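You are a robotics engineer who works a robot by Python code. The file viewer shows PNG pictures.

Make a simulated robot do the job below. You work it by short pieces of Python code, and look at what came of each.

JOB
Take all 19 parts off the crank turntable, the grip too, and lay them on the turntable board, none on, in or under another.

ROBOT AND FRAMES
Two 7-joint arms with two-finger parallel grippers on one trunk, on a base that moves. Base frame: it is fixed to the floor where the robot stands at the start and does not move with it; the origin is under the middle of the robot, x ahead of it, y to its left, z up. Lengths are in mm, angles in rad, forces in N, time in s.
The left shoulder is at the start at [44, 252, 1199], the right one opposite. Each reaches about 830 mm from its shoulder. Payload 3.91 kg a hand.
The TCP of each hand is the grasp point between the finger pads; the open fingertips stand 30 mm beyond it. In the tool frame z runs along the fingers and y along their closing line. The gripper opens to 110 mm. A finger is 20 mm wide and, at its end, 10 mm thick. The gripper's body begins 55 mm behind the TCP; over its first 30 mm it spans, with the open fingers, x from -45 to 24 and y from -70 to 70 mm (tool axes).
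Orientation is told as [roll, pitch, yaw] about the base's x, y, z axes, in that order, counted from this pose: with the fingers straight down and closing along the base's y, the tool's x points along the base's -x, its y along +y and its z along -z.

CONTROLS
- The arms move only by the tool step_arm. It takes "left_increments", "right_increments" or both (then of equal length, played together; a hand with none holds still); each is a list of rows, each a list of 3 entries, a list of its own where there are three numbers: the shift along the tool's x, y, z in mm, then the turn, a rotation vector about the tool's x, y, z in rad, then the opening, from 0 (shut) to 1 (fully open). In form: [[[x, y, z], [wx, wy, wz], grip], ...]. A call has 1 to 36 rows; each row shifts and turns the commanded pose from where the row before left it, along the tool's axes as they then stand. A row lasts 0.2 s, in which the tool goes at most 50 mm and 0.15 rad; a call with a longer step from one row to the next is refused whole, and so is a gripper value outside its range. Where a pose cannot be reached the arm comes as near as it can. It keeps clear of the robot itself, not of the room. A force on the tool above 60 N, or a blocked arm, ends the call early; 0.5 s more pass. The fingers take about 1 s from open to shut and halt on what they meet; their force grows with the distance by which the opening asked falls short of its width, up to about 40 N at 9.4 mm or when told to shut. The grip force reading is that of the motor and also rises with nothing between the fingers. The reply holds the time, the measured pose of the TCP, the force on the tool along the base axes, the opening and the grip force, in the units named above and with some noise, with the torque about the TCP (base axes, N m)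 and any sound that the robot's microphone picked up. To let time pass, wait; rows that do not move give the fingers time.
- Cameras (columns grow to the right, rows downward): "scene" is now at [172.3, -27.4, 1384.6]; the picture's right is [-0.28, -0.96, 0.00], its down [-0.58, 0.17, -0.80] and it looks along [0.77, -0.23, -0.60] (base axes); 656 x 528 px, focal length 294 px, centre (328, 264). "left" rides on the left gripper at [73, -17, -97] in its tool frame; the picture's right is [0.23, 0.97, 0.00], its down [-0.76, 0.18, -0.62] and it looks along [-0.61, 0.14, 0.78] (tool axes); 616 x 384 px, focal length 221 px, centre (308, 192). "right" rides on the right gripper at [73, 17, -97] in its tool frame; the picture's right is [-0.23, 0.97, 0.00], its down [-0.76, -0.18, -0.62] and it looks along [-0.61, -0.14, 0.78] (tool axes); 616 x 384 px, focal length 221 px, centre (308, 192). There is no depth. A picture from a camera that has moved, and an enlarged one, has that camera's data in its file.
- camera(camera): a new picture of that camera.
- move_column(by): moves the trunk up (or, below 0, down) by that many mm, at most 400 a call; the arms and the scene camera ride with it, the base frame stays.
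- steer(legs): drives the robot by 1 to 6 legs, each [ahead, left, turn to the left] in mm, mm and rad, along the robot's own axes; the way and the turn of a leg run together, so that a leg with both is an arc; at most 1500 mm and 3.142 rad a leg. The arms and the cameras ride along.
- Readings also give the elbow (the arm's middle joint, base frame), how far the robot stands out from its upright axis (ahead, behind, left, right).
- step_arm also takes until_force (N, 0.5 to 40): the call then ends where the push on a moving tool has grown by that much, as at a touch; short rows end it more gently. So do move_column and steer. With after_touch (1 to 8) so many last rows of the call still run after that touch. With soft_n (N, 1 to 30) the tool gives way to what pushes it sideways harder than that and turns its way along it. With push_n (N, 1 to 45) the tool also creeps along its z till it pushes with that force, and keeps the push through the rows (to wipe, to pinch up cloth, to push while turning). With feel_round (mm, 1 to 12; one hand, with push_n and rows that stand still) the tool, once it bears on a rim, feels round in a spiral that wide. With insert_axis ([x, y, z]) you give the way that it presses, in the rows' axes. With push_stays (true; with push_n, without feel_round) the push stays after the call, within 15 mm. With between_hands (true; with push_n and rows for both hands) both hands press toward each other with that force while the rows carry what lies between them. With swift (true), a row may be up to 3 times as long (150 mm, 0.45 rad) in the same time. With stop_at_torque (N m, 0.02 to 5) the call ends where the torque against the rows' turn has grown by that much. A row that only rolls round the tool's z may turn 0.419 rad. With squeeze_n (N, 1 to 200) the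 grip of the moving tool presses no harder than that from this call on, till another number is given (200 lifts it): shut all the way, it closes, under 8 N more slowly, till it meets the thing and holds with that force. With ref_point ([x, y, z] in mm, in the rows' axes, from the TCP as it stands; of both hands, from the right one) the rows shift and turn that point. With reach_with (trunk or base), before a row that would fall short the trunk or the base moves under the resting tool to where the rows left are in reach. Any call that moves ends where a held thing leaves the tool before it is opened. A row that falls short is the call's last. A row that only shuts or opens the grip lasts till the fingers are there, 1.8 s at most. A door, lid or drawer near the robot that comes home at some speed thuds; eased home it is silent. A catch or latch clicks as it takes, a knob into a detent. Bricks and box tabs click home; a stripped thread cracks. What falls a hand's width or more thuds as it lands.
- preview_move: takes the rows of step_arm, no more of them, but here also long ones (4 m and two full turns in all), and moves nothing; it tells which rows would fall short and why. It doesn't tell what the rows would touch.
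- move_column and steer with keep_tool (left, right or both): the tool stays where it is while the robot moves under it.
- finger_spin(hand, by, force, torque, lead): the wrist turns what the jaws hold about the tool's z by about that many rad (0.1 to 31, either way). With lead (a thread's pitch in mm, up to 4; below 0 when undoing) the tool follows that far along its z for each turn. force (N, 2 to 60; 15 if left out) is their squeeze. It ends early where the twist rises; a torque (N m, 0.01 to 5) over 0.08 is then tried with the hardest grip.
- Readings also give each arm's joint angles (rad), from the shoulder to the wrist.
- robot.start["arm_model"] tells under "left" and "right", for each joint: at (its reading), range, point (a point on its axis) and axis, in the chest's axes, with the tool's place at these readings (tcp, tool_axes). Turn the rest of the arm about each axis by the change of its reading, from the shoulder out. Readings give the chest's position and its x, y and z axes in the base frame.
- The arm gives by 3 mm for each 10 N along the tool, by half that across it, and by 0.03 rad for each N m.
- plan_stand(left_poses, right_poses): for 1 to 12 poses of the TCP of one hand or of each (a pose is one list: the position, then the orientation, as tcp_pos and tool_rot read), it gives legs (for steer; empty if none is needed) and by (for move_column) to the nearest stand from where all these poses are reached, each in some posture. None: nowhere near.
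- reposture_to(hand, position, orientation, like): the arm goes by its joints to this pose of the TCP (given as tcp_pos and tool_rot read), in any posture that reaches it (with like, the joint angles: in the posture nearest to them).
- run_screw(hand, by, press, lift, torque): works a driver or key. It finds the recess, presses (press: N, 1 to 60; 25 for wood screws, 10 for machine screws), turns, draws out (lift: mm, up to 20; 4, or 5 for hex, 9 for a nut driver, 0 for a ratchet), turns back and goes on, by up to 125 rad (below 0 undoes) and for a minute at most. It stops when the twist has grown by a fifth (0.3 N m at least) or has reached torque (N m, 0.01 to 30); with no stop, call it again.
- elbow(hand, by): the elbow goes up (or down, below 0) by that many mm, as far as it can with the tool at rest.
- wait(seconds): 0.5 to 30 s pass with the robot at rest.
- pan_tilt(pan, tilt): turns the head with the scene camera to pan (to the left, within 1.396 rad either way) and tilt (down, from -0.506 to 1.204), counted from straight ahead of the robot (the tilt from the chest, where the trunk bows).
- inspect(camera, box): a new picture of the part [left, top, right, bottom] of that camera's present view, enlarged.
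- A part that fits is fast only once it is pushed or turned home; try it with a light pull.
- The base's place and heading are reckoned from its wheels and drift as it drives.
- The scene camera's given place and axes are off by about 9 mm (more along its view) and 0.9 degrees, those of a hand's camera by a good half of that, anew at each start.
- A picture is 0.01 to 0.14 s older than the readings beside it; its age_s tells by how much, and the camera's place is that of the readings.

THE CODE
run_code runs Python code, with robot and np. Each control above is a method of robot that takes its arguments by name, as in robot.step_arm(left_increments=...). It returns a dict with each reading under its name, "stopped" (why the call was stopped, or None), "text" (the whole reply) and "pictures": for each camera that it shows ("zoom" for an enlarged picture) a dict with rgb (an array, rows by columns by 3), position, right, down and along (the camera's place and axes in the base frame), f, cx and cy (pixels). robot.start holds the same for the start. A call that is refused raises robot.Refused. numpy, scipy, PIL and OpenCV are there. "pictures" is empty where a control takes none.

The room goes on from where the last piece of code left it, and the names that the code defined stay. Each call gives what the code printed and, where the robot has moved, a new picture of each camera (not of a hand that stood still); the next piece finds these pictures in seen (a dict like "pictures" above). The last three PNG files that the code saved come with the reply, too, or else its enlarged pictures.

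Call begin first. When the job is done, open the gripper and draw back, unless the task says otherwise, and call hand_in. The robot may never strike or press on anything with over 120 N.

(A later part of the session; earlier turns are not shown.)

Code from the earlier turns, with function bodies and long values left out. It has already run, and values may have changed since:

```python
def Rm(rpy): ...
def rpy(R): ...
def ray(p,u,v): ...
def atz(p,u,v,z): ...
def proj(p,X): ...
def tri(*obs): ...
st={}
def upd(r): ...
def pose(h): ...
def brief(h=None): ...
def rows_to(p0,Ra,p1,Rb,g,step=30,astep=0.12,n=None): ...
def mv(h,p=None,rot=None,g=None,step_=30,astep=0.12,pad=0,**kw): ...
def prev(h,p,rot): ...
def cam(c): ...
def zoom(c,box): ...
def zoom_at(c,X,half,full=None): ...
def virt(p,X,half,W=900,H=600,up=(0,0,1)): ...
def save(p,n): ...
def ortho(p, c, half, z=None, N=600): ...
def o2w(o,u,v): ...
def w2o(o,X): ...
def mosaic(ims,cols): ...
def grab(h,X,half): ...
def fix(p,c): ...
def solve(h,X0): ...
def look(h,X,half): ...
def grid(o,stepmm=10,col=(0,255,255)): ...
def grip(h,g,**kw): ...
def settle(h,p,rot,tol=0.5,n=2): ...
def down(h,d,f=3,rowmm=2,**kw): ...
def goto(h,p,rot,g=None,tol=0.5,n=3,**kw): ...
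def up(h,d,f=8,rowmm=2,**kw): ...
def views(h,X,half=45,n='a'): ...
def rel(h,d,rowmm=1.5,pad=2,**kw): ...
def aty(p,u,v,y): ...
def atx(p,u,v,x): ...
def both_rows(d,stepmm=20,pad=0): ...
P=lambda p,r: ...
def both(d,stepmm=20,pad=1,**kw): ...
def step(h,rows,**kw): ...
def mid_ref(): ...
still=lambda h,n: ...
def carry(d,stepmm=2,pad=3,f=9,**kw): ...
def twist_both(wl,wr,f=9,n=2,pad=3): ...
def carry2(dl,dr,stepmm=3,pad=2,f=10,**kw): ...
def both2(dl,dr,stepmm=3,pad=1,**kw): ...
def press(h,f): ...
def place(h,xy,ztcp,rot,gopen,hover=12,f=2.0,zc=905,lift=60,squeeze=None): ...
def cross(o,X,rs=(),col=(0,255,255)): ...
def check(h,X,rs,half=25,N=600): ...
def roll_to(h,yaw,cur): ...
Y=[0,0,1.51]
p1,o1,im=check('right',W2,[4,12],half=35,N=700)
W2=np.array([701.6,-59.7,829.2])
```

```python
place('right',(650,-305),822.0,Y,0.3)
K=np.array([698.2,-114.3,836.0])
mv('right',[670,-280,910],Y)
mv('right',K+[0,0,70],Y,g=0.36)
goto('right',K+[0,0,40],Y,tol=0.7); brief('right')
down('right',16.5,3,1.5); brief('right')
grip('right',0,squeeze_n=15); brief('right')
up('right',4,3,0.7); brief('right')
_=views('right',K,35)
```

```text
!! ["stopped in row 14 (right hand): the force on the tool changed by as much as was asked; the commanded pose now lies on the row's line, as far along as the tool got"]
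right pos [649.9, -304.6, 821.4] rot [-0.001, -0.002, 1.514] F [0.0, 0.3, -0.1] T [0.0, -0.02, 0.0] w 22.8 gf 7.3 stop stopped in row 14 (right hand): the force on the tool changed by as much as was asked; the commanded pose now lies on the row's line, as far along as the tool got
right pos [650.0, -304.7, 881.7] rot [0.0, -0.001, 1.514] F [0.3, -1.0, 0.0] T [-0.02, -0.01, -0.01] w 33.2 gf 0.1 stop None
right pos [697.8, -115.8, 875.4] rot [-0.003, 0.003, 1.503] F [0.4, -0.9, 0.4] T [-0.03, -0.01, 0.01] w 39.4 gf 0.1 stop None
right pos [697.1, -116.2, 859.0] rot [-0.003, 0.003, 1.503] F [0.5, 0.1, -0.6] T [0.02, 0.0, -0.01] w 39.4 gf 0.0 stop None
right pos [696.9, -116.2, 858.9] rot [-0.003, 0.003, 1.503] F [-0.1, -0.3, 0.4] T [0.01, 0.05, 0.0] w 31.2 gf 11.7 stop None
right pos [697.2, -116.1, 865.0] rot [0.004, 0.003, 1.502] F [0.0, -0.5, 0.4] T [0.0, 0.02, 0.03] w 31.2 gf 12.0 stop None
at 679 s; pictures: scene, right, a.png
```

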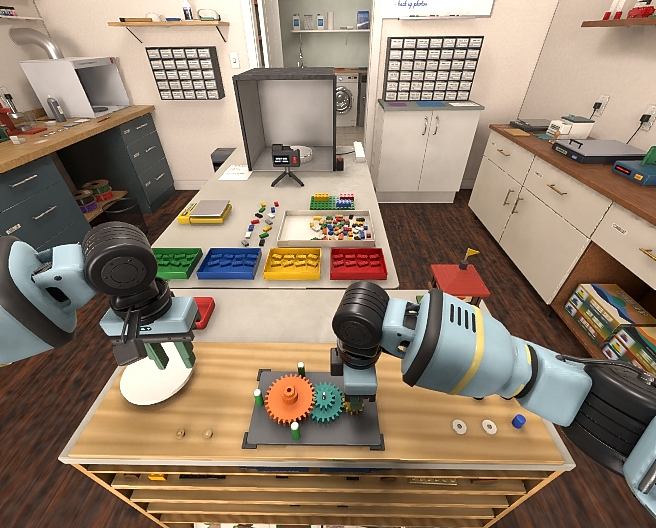

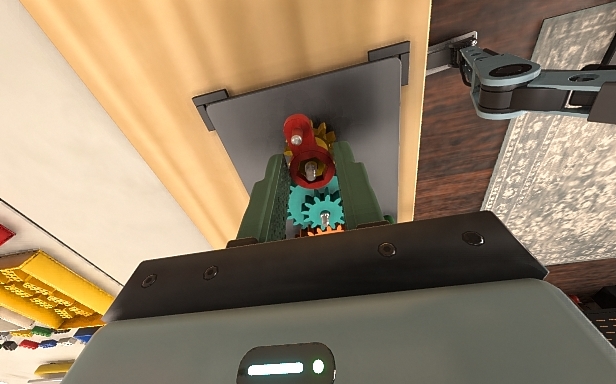

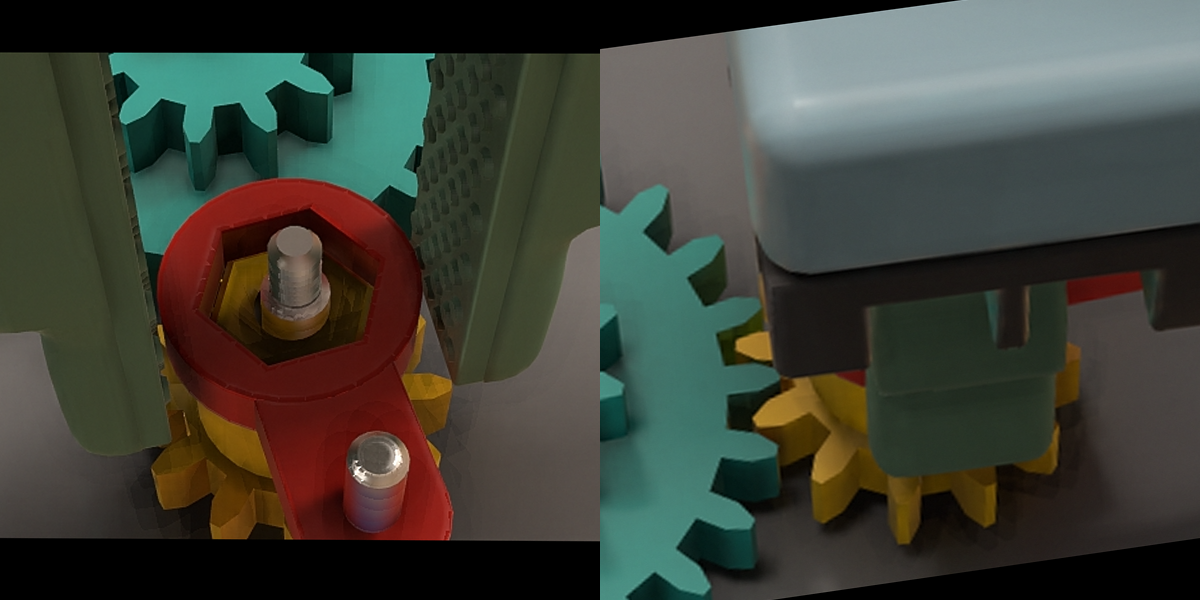

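```python
up('right',22,3,1.2); brief('right')
if not st['stopped']:
    place('right',(790,-215),822.8,Y,0.38)
    mv('right',[760,-240,920],[0,0,0.3],pad=2)
    PR=fix(cam('right'),'right'); PS=cam('scene')
    save(grid(ortho(PR,[760,-320,792],170,N=850),20),'a')
    zh=zoom('scene',[400,240,530,345]); save(zh,'b')
```

```text
right pos [697.5, -116.6, 886.7] rot [0.002, 0.002, 1.502] F [0.5, 0.2, 0.7] T [-0.01, 0.01, -0.03] w 31.2 gf 11.8 stop None
  !! ["stopped in row 15 (right hand): the force on the tool changed by as much as was asked; the commanded pose now lies on the row's line, as far along as the tool got"]
right pos [790.5, -216.5, 821.8] rot [0.008, -0.004, 1.511] F [1.3, 1.3, 0.3] T [0.0, 0.0, -0.01] w 31.2 gf 11.5 stop stopped in row 15 (right hand): the force on the tool changed by as much as was asked; the commanded pose now lies on the row's line, as far along as the tool got
right pos [789.1, -218.3, 882.3] rot [0.008, -0.003, 1.511] F [0.8, 0.1, -0.2] T [0.0, 0.01, -0.01] w 42.1 gf 0.1 stop None
at 697 s; pictures: scene, right, a.png, b.png
```

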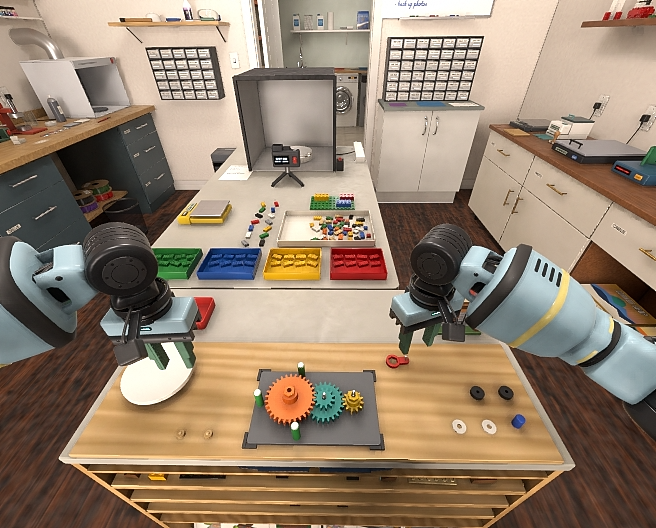

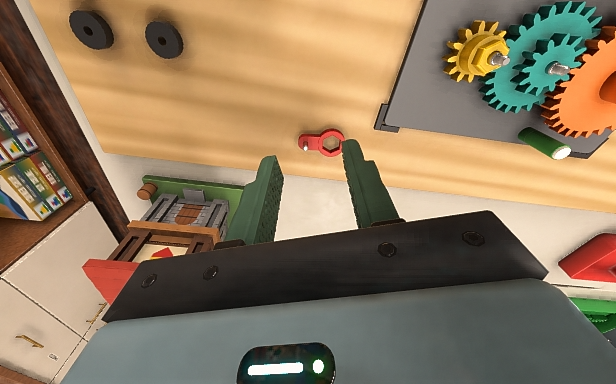

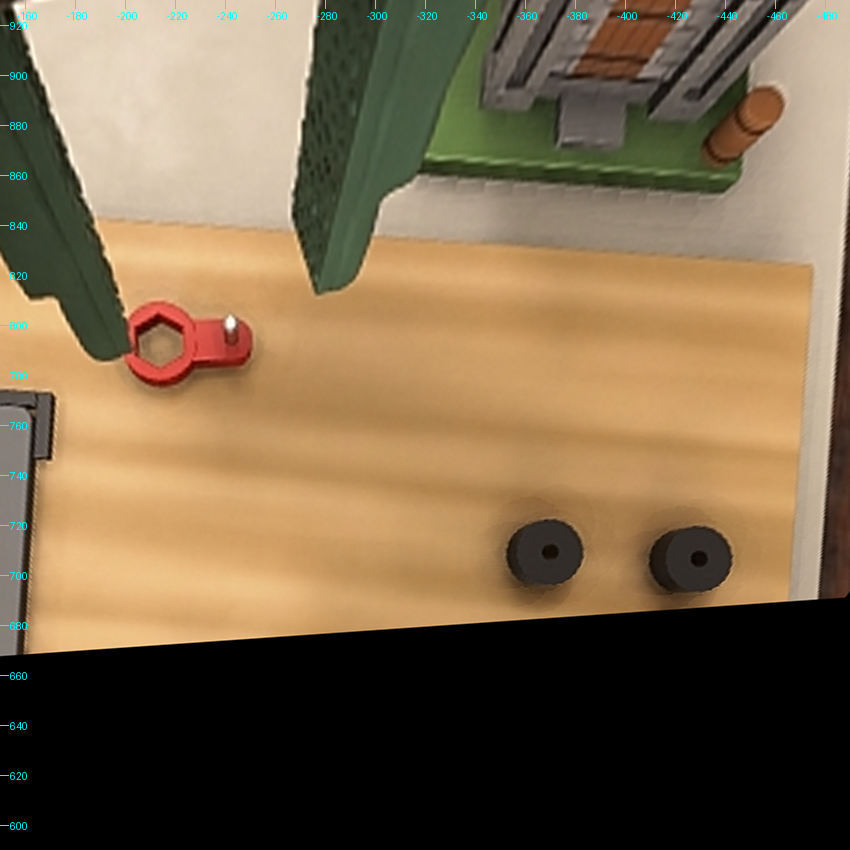

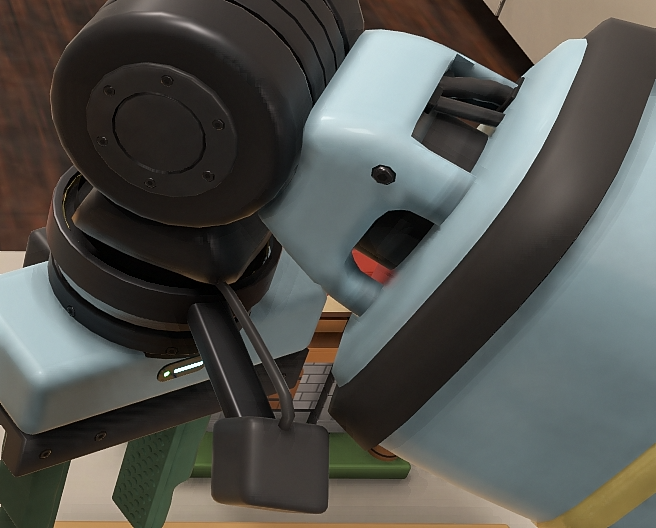

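```python
A1=np.array([698.4,-113.8,0.])
mv('right',A1+[0,0,910],Y,g=0.34)
goto('right',A1+[0,0,880],Y,tol=0.6); brief('right')
down('right',31,3,2); brief('right')
goto('right',A1+[0,0,849],Y,tol=0.7); brief('right')
grip('right',0,squeeze_n=15); brief('right')
up('right',10,3,1); brief('right')
_=views('right',A1+[0,0,825],40)
```

```text
right pos [699.1, -112.7, 880.7] rot [-0.001, 0.005, 1.511] F [-1.5, -0.5, -0.3] T [-0.01, 0.01, -0.02] w 36.9 gf 0.1 stop None
right pos [700.1, -114.3, 850.2] rot [-0.001, 0.005, 1.511] F [0.6, 0.0, 0.5] T [0.02, 0.0, 0.01] w 36.9 gf 0.1 stop None
right pos [698.0, -113.7, 848.5] rot [-0.002, 0.005, 1.511] F [-0.6, -0.6, 0.6] T [-0.02, -0.01, 0.0] w 36.9 gf 0.0 stop None
right pos [697.8, -113.6, 848.6] rot [-0.002, 0.005, 1.511] F [-0.4, -0.1, -1.0] T [0.03, -0.01, -0.04] w 24.0 gf 11.6 stop None
right pos [699.1, -113.3, 859.2] rot [-0.001, 0.005, 1.511] F [-0.1, 0.8, 0.3] T [0.01, -0.01, 0.0] w 24.0 gf 12.2 stop None
at 711 s; pictures: scene, right, a.png
```

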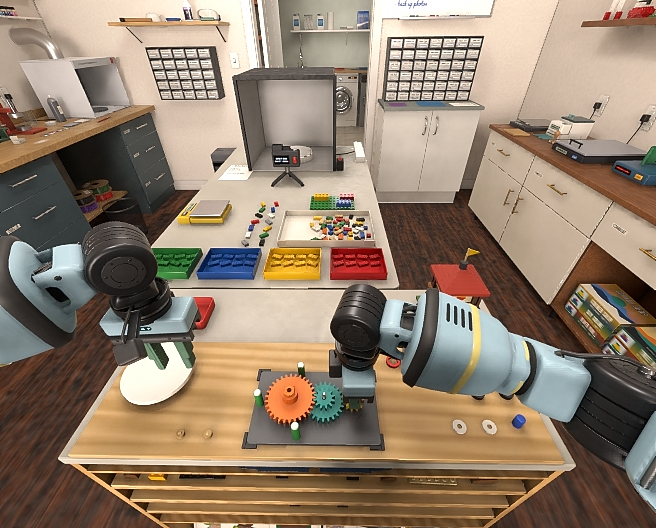

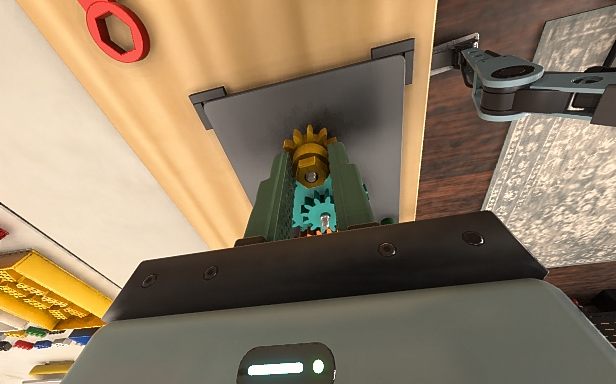

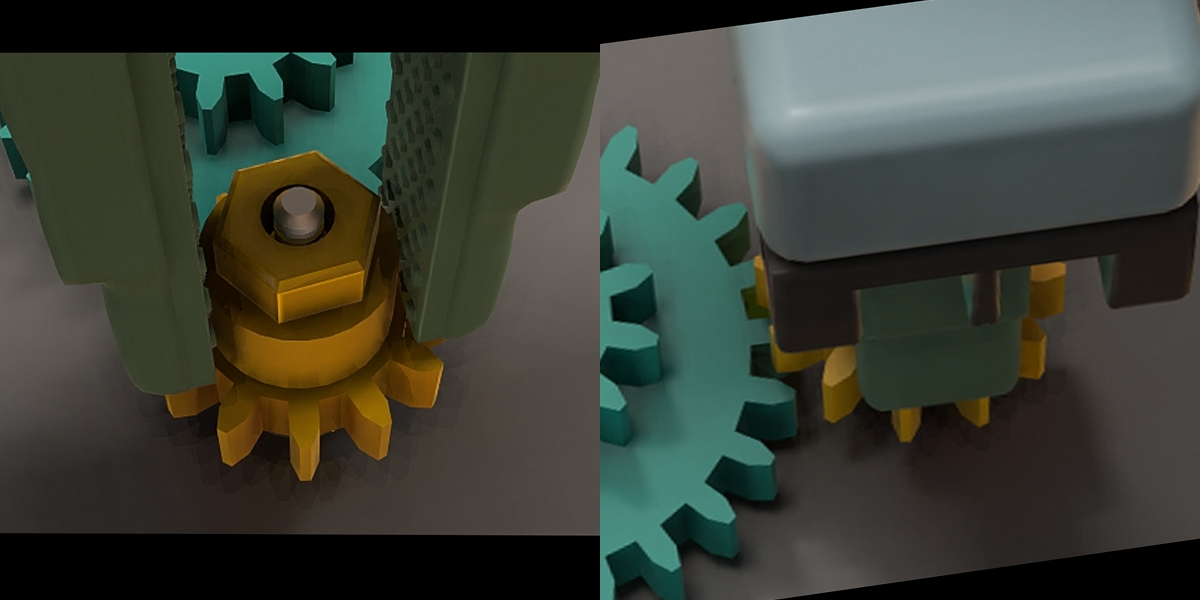

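```python
up('right',45,3,1.5); brief('right')
if not st['stopped']:
    rel('right',[0,0,15],5,pad=0)
    place('right',(782,-298),835.5,[0,0,0.2],0.34,zc=915)
    mv('right',[720,-290,940],[0,0,0.5])
    YL=[0,0,-1.63]
    A3=np.array([705.5,3,0.])
    mv('left',[710,60,940],YL,g=0.36)
    goto('left',A3+[0,0,912],YL,tol=0.8); brief('left')
    p1,o1,im=check('left',A3+[0,0,851],[4.3,11.5],half=35,N=700); save(im,'b')
    save(zoom('scene',[240,350,400,460]),'a')
```

```text
right pos [697.5, -113.9, 903.5] rot [-0.002, 0.005, 1.511] F [0.1, -0.2, -0.4] T [-0.01, 0.01, 0.02] w 24.0 gf 11.4 stop None
  !! ["stopped in row 15 (right hand): the force on the tool changed by as much as was asked; the commanded pose now lies on the row's line, as far along as the tool got"]
right pos [780.9, -298.1, 836.2] rot [-0.002, 0.005, 0.201] F [-0.8, -0.2, -0.5] T [0.0, 0.03, -0.01] w 24.0 gf 11.9 stop stopped in row 15 (right hand): the force on the tool changed by as much as was asked; the commanded pose now lies on the row's line, as far along as the tool got
right pos [781.7, -297.7, 896.4] rot [-0.002, 0.005, 0.201] F [0.8, 0.1, 0.4] T [0.02, -0.01, -0.02] w 37.1 gf 0.1 stop None
left pos [706.9, 4.2, 912.4] rot [0.001, 0.0, -1.63] F [0.3, 0.3, -0.6] T [0.01, 0.0, 0.01] w 39.9 gf 0.0 stop None
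at 737 s; pictures: scene, right, left, b.png, a.png
```

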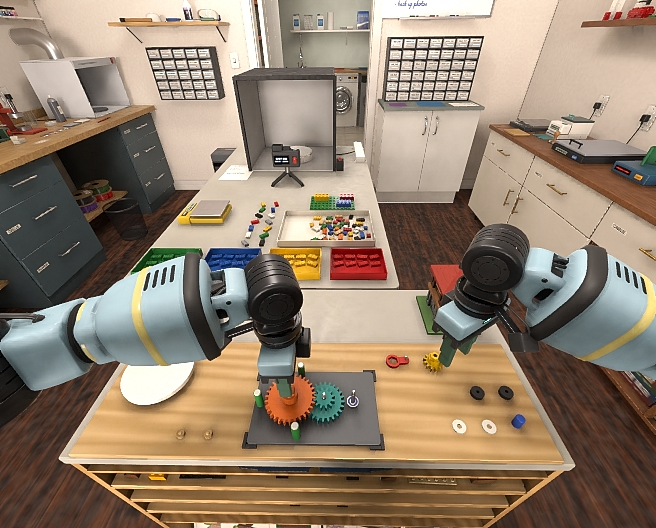

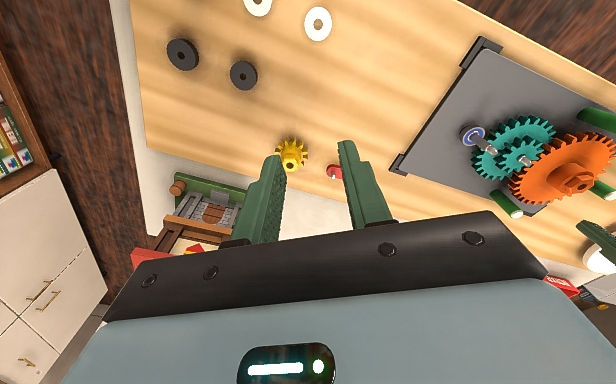

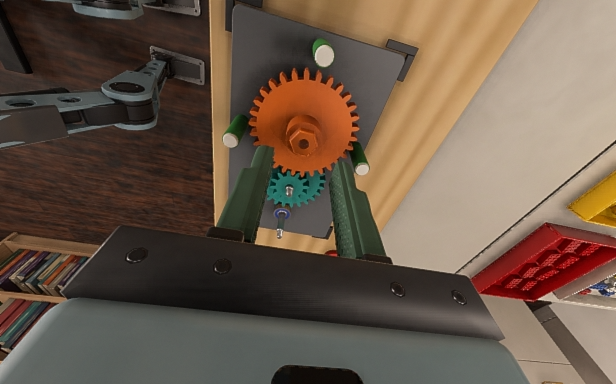

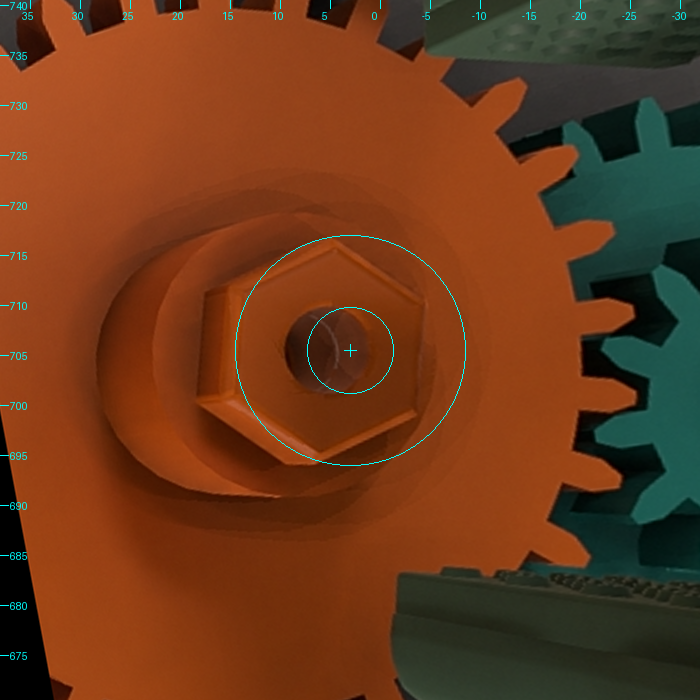

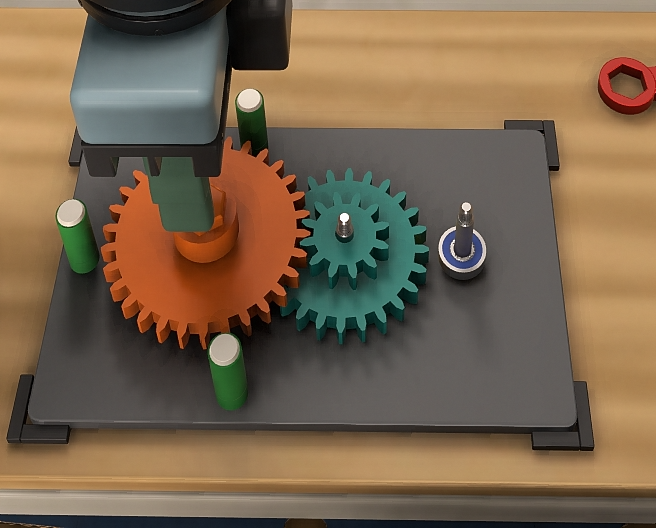

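```python
A3=np.array([705.3,4,0.])
goto('left',A3+[0,0,890],YL,g=0.38,tol=0.7); brief('left')
down('left',29,3,2); brief('left')
goto('left',A3+[0,0,860],YL,tol=0.7); brief('left')
grip('left',0,squeeze_n=20); brief('left')
up('left',12,3.5,1); brief('left')
_=views('left',A3+[0,0,825],60)
```

```text
left pos [704.6, 5.1, 890.4] rot [0.004, -0.004, -1.629] F [0.1, -0.4, -0.3] T [0.01, 0.02, 0.02] w 42.0 gf 0.1 stop None
left pos [704.7, 3.0, 860.8] rot [0.002, -0.004, -1.629] F [-0.3, -0.5, -0.9] T [0.02, -0.02, 0.0] w 42.0 gf 0.1 stop None
left pos [705.4, 3.7, 860.2] rot [0.0, -0.002, -1.635] F [0.4, -0.5, -0.2] T [0.02, -0.04, 0.01] w 42.0 gf 0.0 stop None
left pos [705.3, 3.9, 860.0] rot [0.0, -0.002, -1.635] F [0.4, -1.1, -0.2] T [0.0, -0.02, 0.02] w 29.3 gf 17.8 stop None
left pos [705.9, 4.6, 872.9] rot [0.0, -0.002, -1.635] F [-0.4, -0.1, -0.9] T [-0.01, -0.02, -0.01] w 29.2 gf 17.7 stop None
at 747 s; pictures: scene, left, a.png
```

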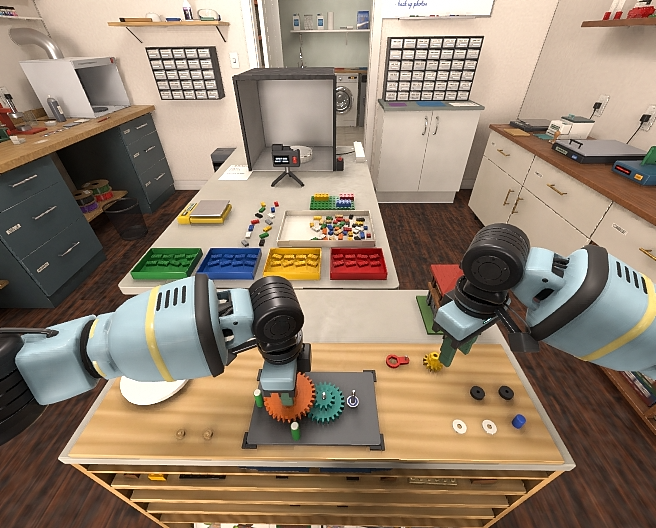

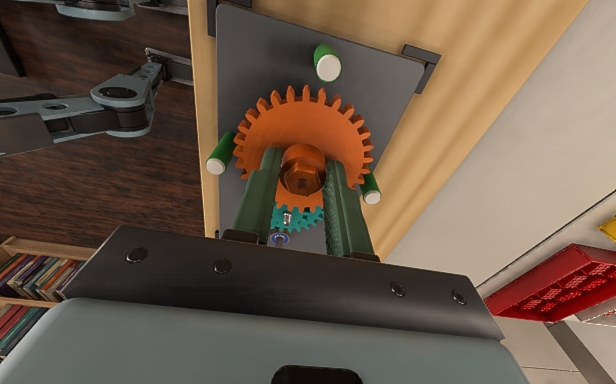

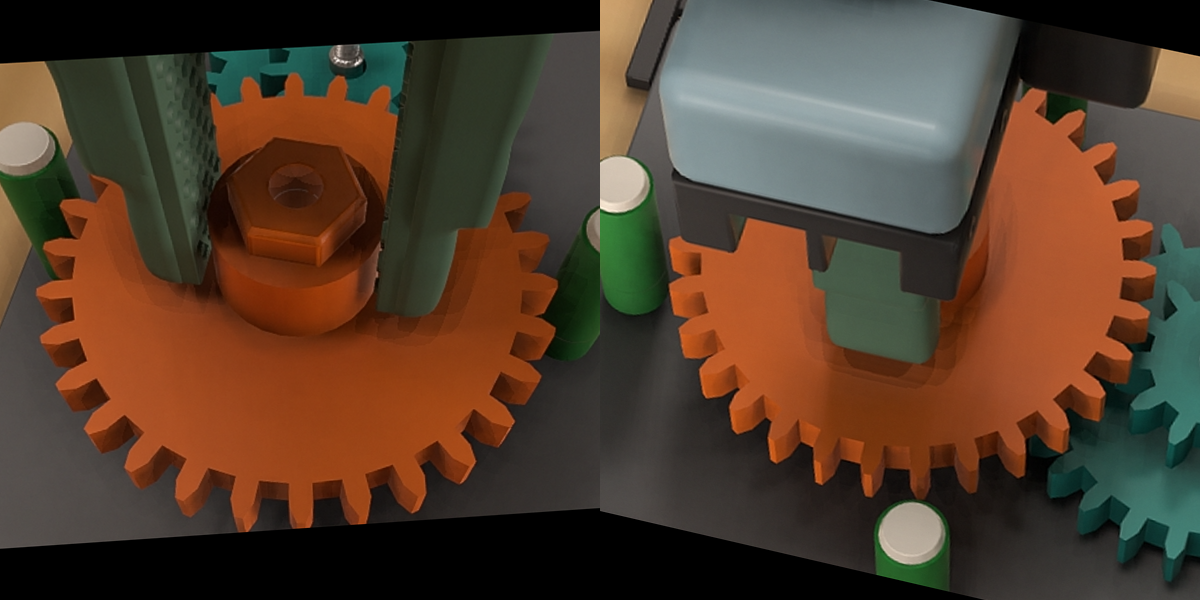

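```python
up('left',55,3.5,1.5); brief('left')
save(zoom('scene',[240,350,400,460]),'a')
save(virt(look('right',[705,0,830],90),[705,0,830],75),'b')
```

```text
left pos [706.8, 5.3, 927.5] rot [0.0, -0.002, -1.635] F [0.0, -0.5, -0.9] T [0.03, 0.01, 0.0] w 29.2 gf 17.9 stop None
at 755 s; pictures: scene, left, a.png, b.png
```

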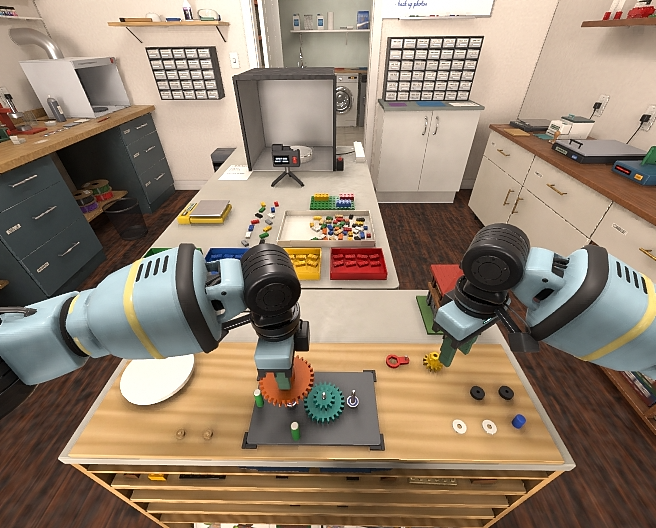

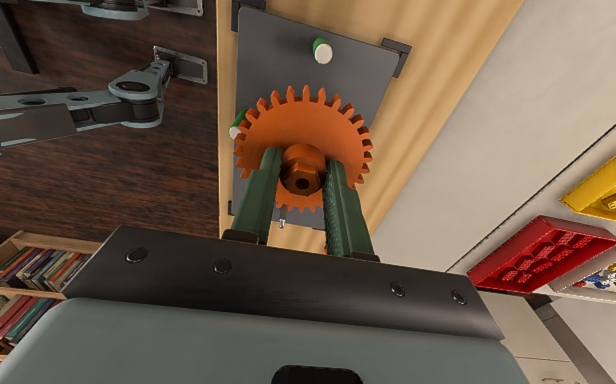

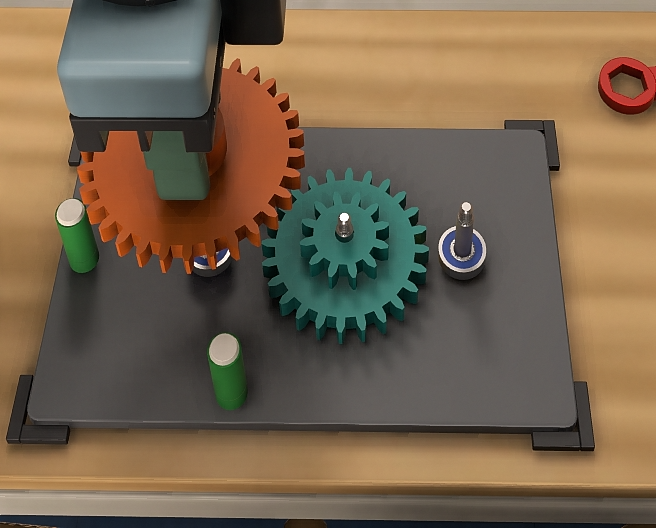

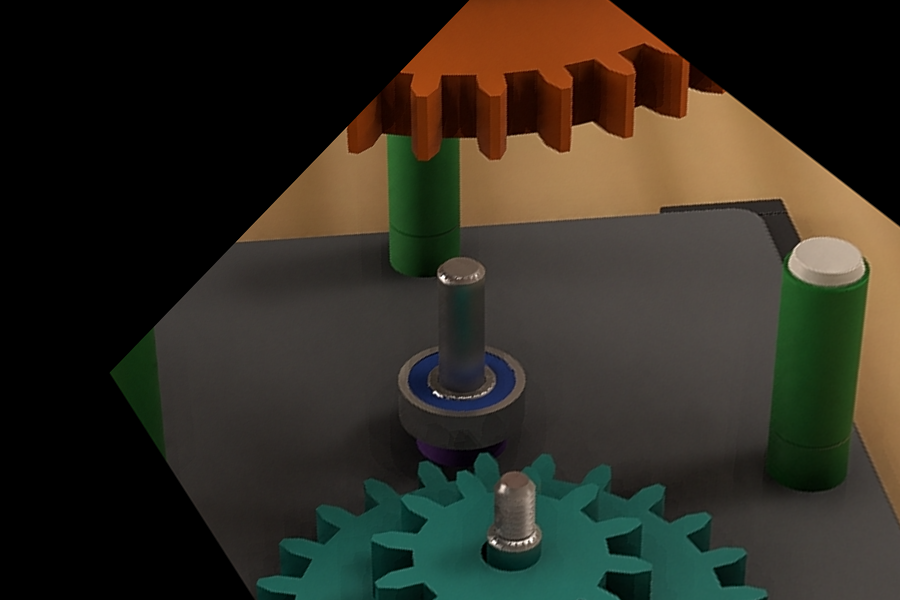

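```python
place('left',(748,149),847.3,YL,0.38,zc=925)
mv('left',[730,200,960],[0,0,-0.5],pad=1)
A2=np.array([701.6,-59.7,0.])
mv('right',A2+[0,0,915],Y,g=0.5)
goto('right',A2+[0,0,885],Y,tol=0.7); brief('right')
p1,o1,im=check('right',A2+[0,0,826.2],[4.3,21],half=45,N=700); save(im,'b')
save(grid(ortho(fix(cam('left'),'left'),[760,200,814],150,N=750),20),'a')
```

```text
!! ["stopped in row 14 (left hand): the force on the tool changed by as much as was asked; the commanded pose now lies on the row's line, as far along as the tool got"]
left pos [746.0, 148.8, 848.1] rot [-0.003, 0.004, -1.636] F [0.1, 0.8, 0.2] T [0.01, -0.02, 0.0] w 29.2 gf 17.9 stop stopped in row 14 (left hand): the force on the tool changed by as much as was asked; the commanded pose now lies on the row's line, as far along as the tool got
left pos [746.5, 149.2, 907.3] rot [-0.003, 0.004, -1.636] F [0.8, 0.1, 0.0] T [-0.01, -0.01, 0.01] w 41.9 gf 0.1 stop None
right pos [701.4, -58.6, 885.6] rot [0.006, -0.003, 1.51] F [1.5, -0.2, 0.3] T [-0.02, 0.01, -0.03] w 55.1 gf 0.1 stop None
at 773 s; pictures: scene, right, left, b.png, a.png
```

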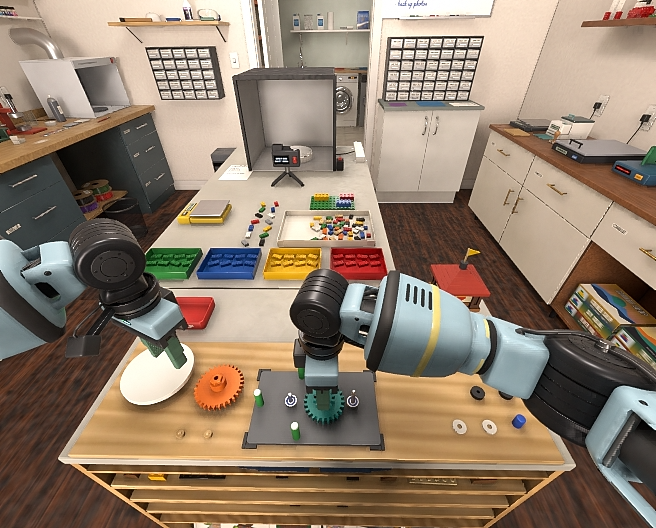

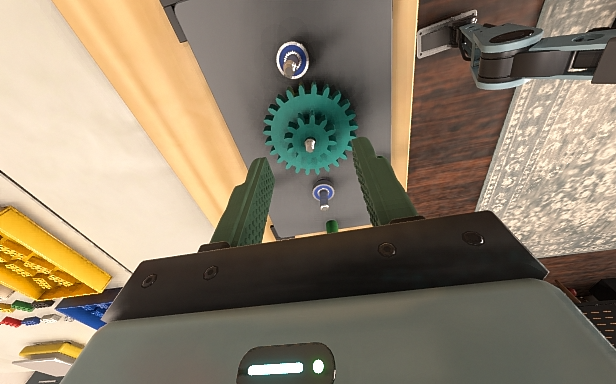

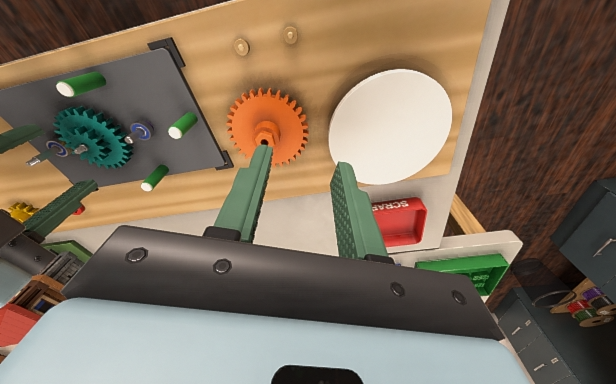

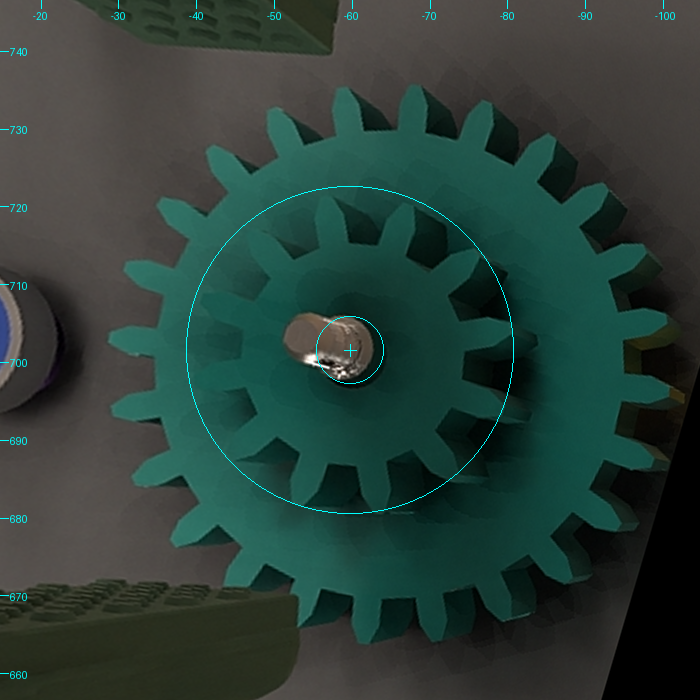

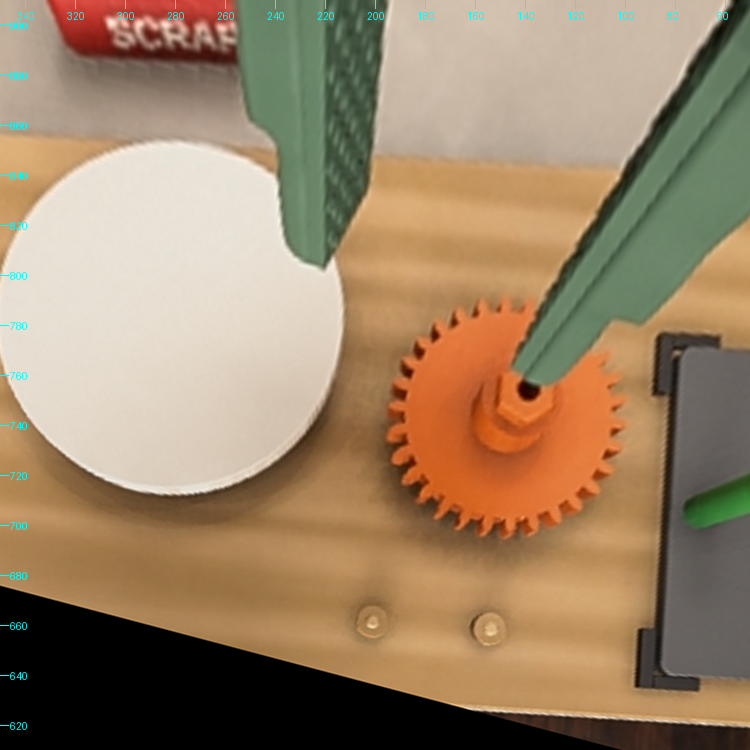

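```python
down('right',36,3,2); brief('right')
goto('right',A2+[0,0,848.5],Y,tol=0.7); brief('right')
grip('right',0,squeeze_n=18); brief('right')
up('right',52,3.5,1.3); brief('right')
save(zoom('scene',[240,350,400,460]),'a')
save(virt(look('left',[702,-60,830],90),[702,-60,830],75),'b')
```

```text
right pos [702.5, -60.0, 848.8] rot [0.006, -0.003, 1.508] F [0.3, 0.3, -0.4] T [0.01, 0.0, -0.01] w 55.1 gf 0.1 stop None
right pos [700.7, -61.4, 847.8] rot [-0.003, -0.006, 1.509] F [-0.3, 0.1, -0.1] T [0.01, 0.0, -0.01] w 55.1 gf 0.1 stop None
right pos [700.8, -61.4, 848.1] rot [-0.003, -0.006, 1.509] F [-0.1, -0.8, 0.3] T [-0.01, -0.02, 0.04] w 39.6 gf 14.9 stop None
right pos [702.6, -61.0, 901.4] rot [-0.003, -0.006, 1.509] F [-0.3, 0.2, -0.5] T [-0.03, 0.0, -0.01] w 39.6 gf 15.7 stop None
at 789 s; pictures: scene, right, a.png, b.png
```

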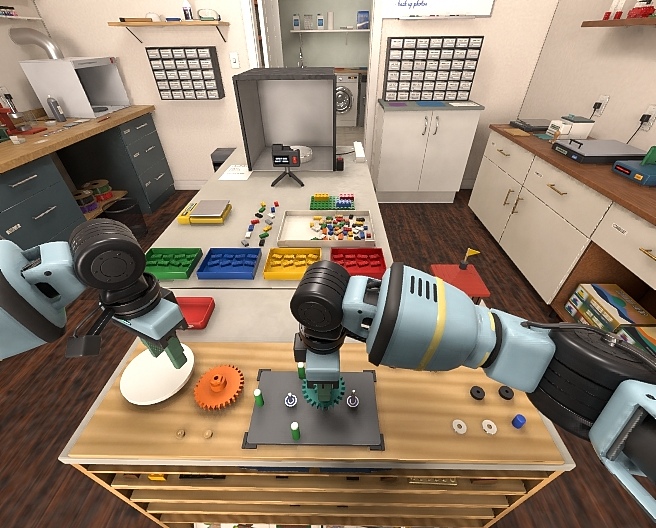

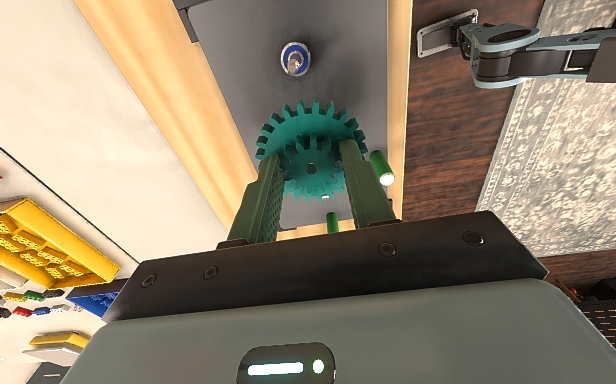

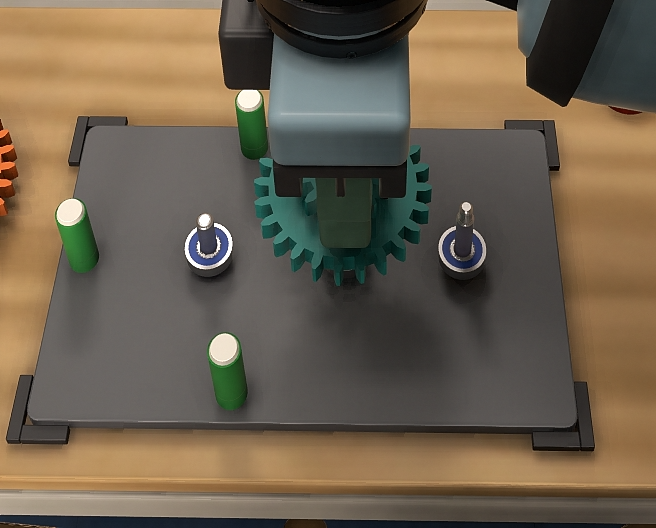

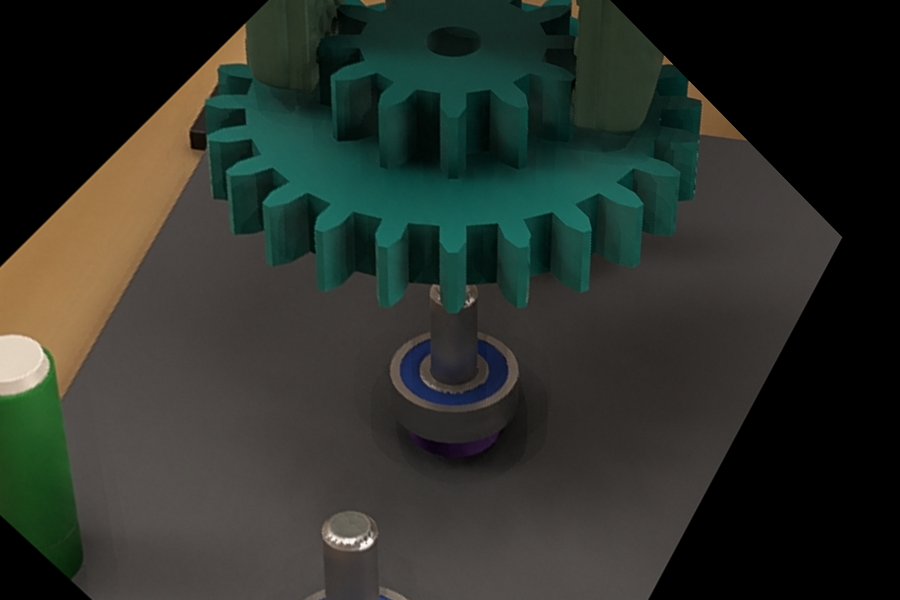

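```python
rel('right',[0,0,20],5,pad=0)
mv('right',[740,-290,920],[0,0,0.5])
place('right',(775,-385),835.5,[0,0,0.15],0.48,zc=915)
mv('right',[720,-330,930],[0,0,0.15],pad=1)
save(grid(ortho(fix(cam('right'),'right'),[730,-330,800],150,N=750),20),'a')
mv('right',[630,-55,930],[0,-1.0,0],g=1)
mv('right',[600,-55,872],[0,-1.0,0],until_force=5); brief('right')
RS=look('right',[700,-50,820],125); print(RS['position'])
vs=virt(RS,[700,-35,820],115,W=1380,H=600); save(vs,'b')
RS2=look('right',[700,-87,818],50)
vs2=virt(RS2,[700,-87,818],50,W=1000,H=700); save(vs2,'c')
```

```text
!! ["stopped in row 12 (right hand): the force on the tool changed by as much as was asked; the commanded pose now lies on the row's line, as far along as the tool got"]
right pos [774.1, -385.4, 837.0] rot [0.001, 0.001, 0.153] F [0.0, -0.6, -0.2] T [0.03, -0.03, 0.02] w 39.6 gf 15.7 stop stopped in row 12 (right hand): the force on the tool changed by as much as was asked; the commanded pose now lies on the row's line, as far along as the tool got
right pos [774.6, -385.2, 897.5] rot [0.003, -0.001, 0.144] F [0.7, -0.1, 0.8] T [-0.01, -0.01, -0.01] w 52.6 gf 0.0 stop None
right pos [598.6, -54.8, 871.4] rot [0.006, -0.999, -0.002] F [-0.3, 0.7, 0.1] T [-0.02, 0.0, 0.01] w 110.3 gf 0.0 stop None
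[477.75  -38.854 863.021]
at 809 s; pictures: scene, right, a.png, b.png, c.png
```

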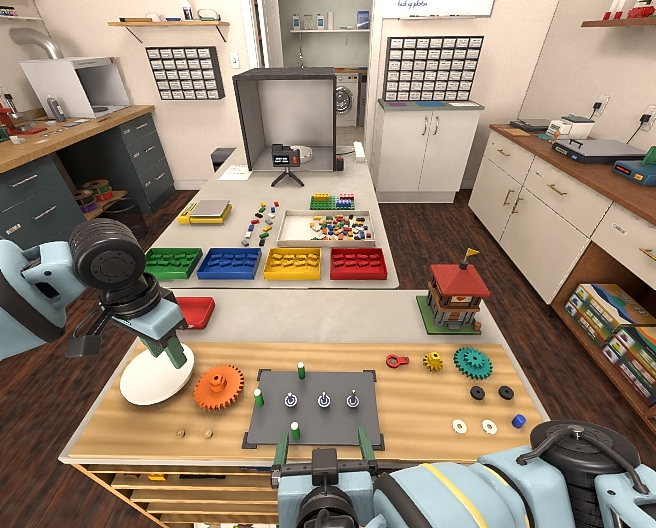

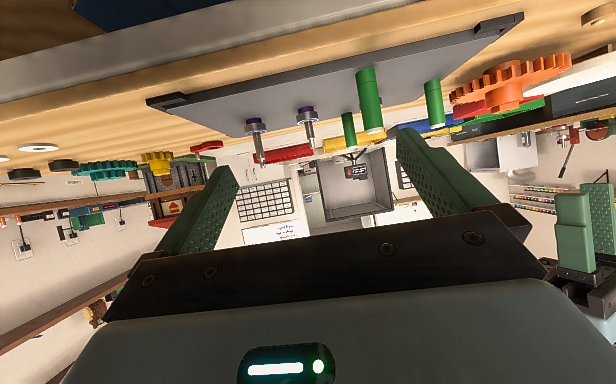

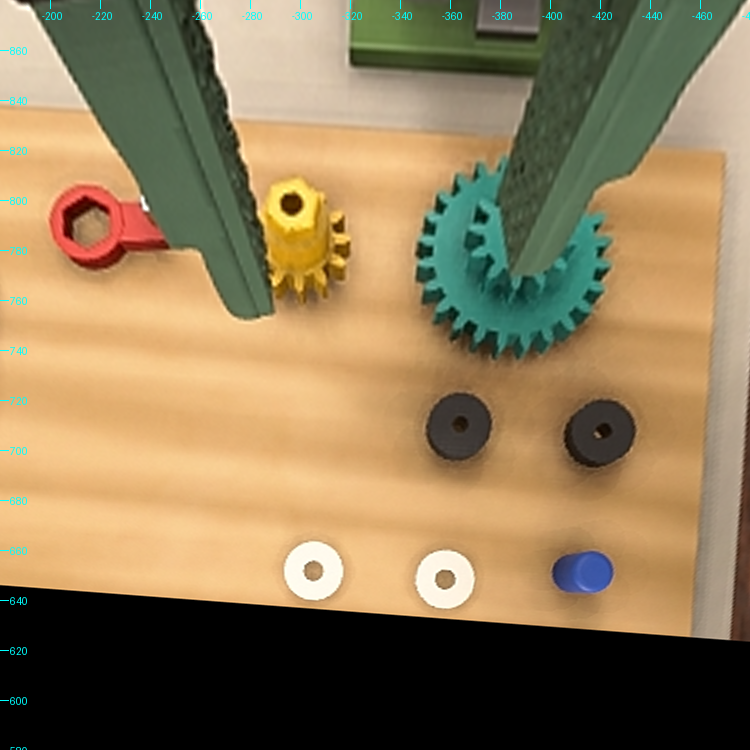

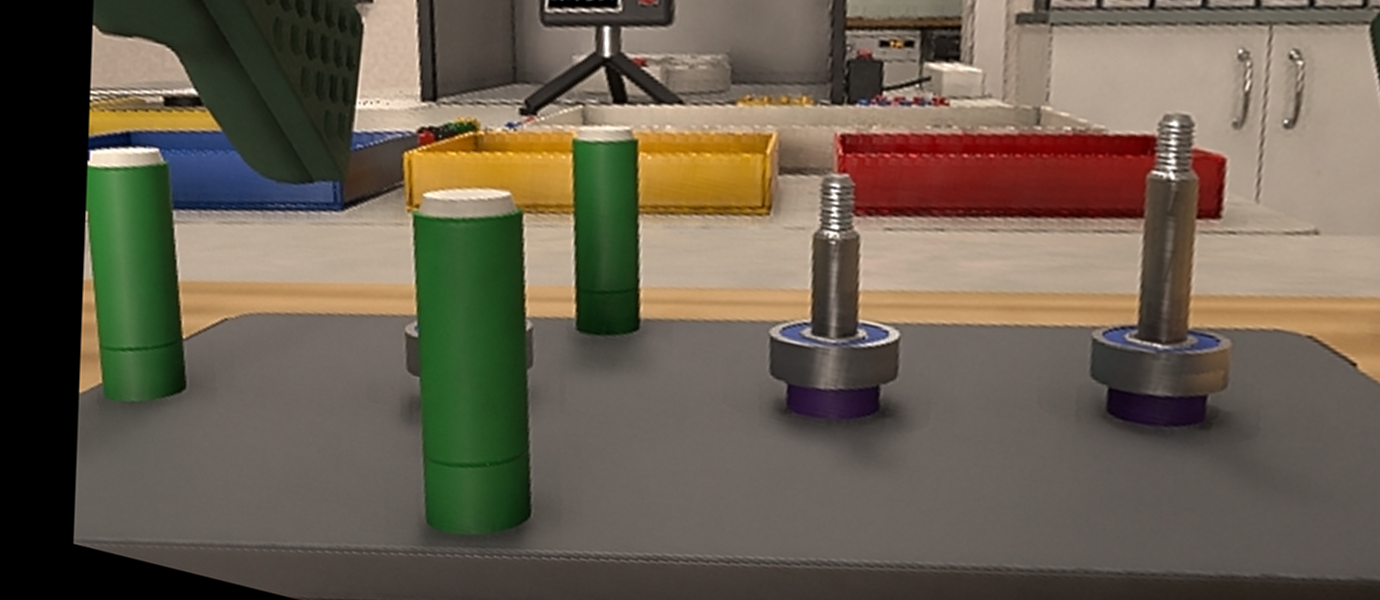

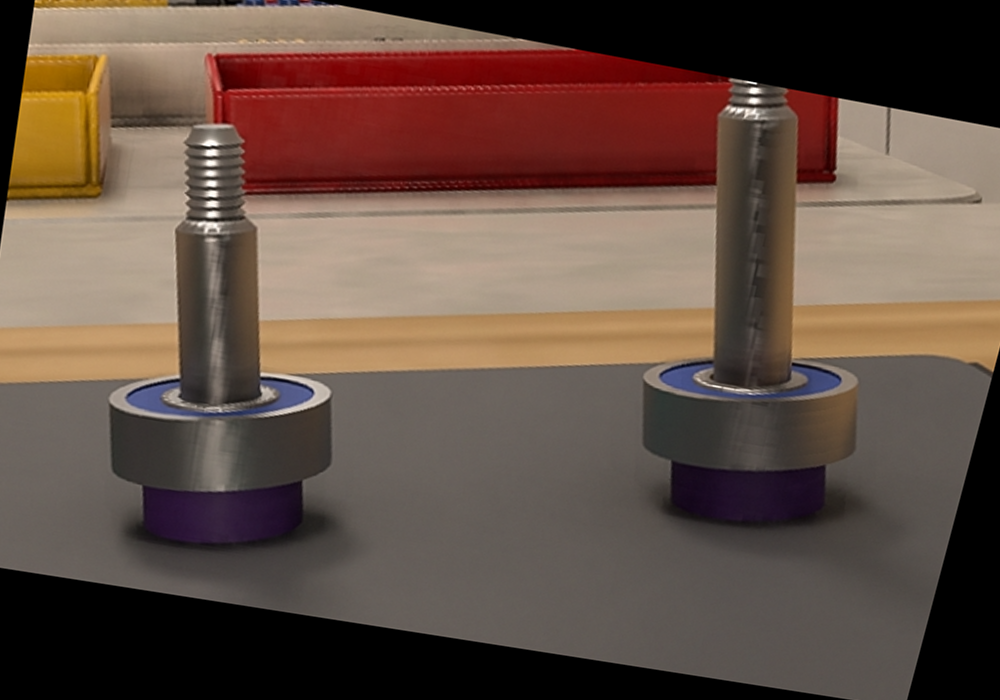

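```python
print(atx(vs2,221,418,690.6),atx(vs2,221,490,690.6),atx(vs2,223,543,693.6))
mv('right',[610,-55,925],[0,-1.0,0])
mv('right',A1+[0,0,915],Y,g=0.31)
goto('right',A1+[0,0,875],Y,tol=0.6); brief('right')
p1,o1,im=check('right',A1+[0,0,813],[4,11],half=25,N=600); save(im,'b')
down('right',35,3,2); brief('right')
goto('right',A1+[0,0,837.8],Y,tol=0.6); brief('right')
grip('right',0,squeeze_n=12); brief('right')
up('right',4,2.2,0.6); brief('right')
_=views('right',A1+[0,0,812],30)
```

```text
[690.6   -58.18  814.523] [690.6   -58.018 807.562] [693.6   -58.357 801.518]
right pos [698.8, -114.0, 875.4] rot [-0.003, -0.003, 1.516] F [0.4, 0.3, 0.0] T [-0.03, -0.01, -0.03] w 34.0 gf 0.0 stop None
right pos [698.1, -112.0, 841.9] rot [-0.003, -0.003, 1.516] F [0.8, 0.0, 0.2] T [0.06, 0.0, -0.01] w 34.0 gf 0.1 stop None
right pos [698.3, -113.4, 837.8] rot [0.002, 0.002, 1.507] F [0.0, -0.1, -0.5] T [-0.02, -0.01, -0.03] w 34.0 gf 0.1 stop None
right pos [698.4, -113.4, 837.9] rot [0.0, 0.002, 1.505] F [2.5, 0.0, -0.6] T [-0.01, -0.05, -0.02] w 21.3 gf 9.7 stop None
  !! ["stopped in row 7 (right hand): the force on the tool changed by as much as was asked; the commanded pose now lies on the row's line, as far along as the tool got"]
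right pos [697.6, -114.1, 842.2] rot [0.002, 0.002, 1.505] F [0.3, 0.5, 0.1] T [0.0, -0.02, 0.05] w 21.2 gf 9.8 stop stopped in row 7 (right hand): the force on the tool changed by as much as was asked; the commanded pose now lies on the row's line, as far along as the tool got
at 825 s; pictures: scene, right, b.png, a.png
```

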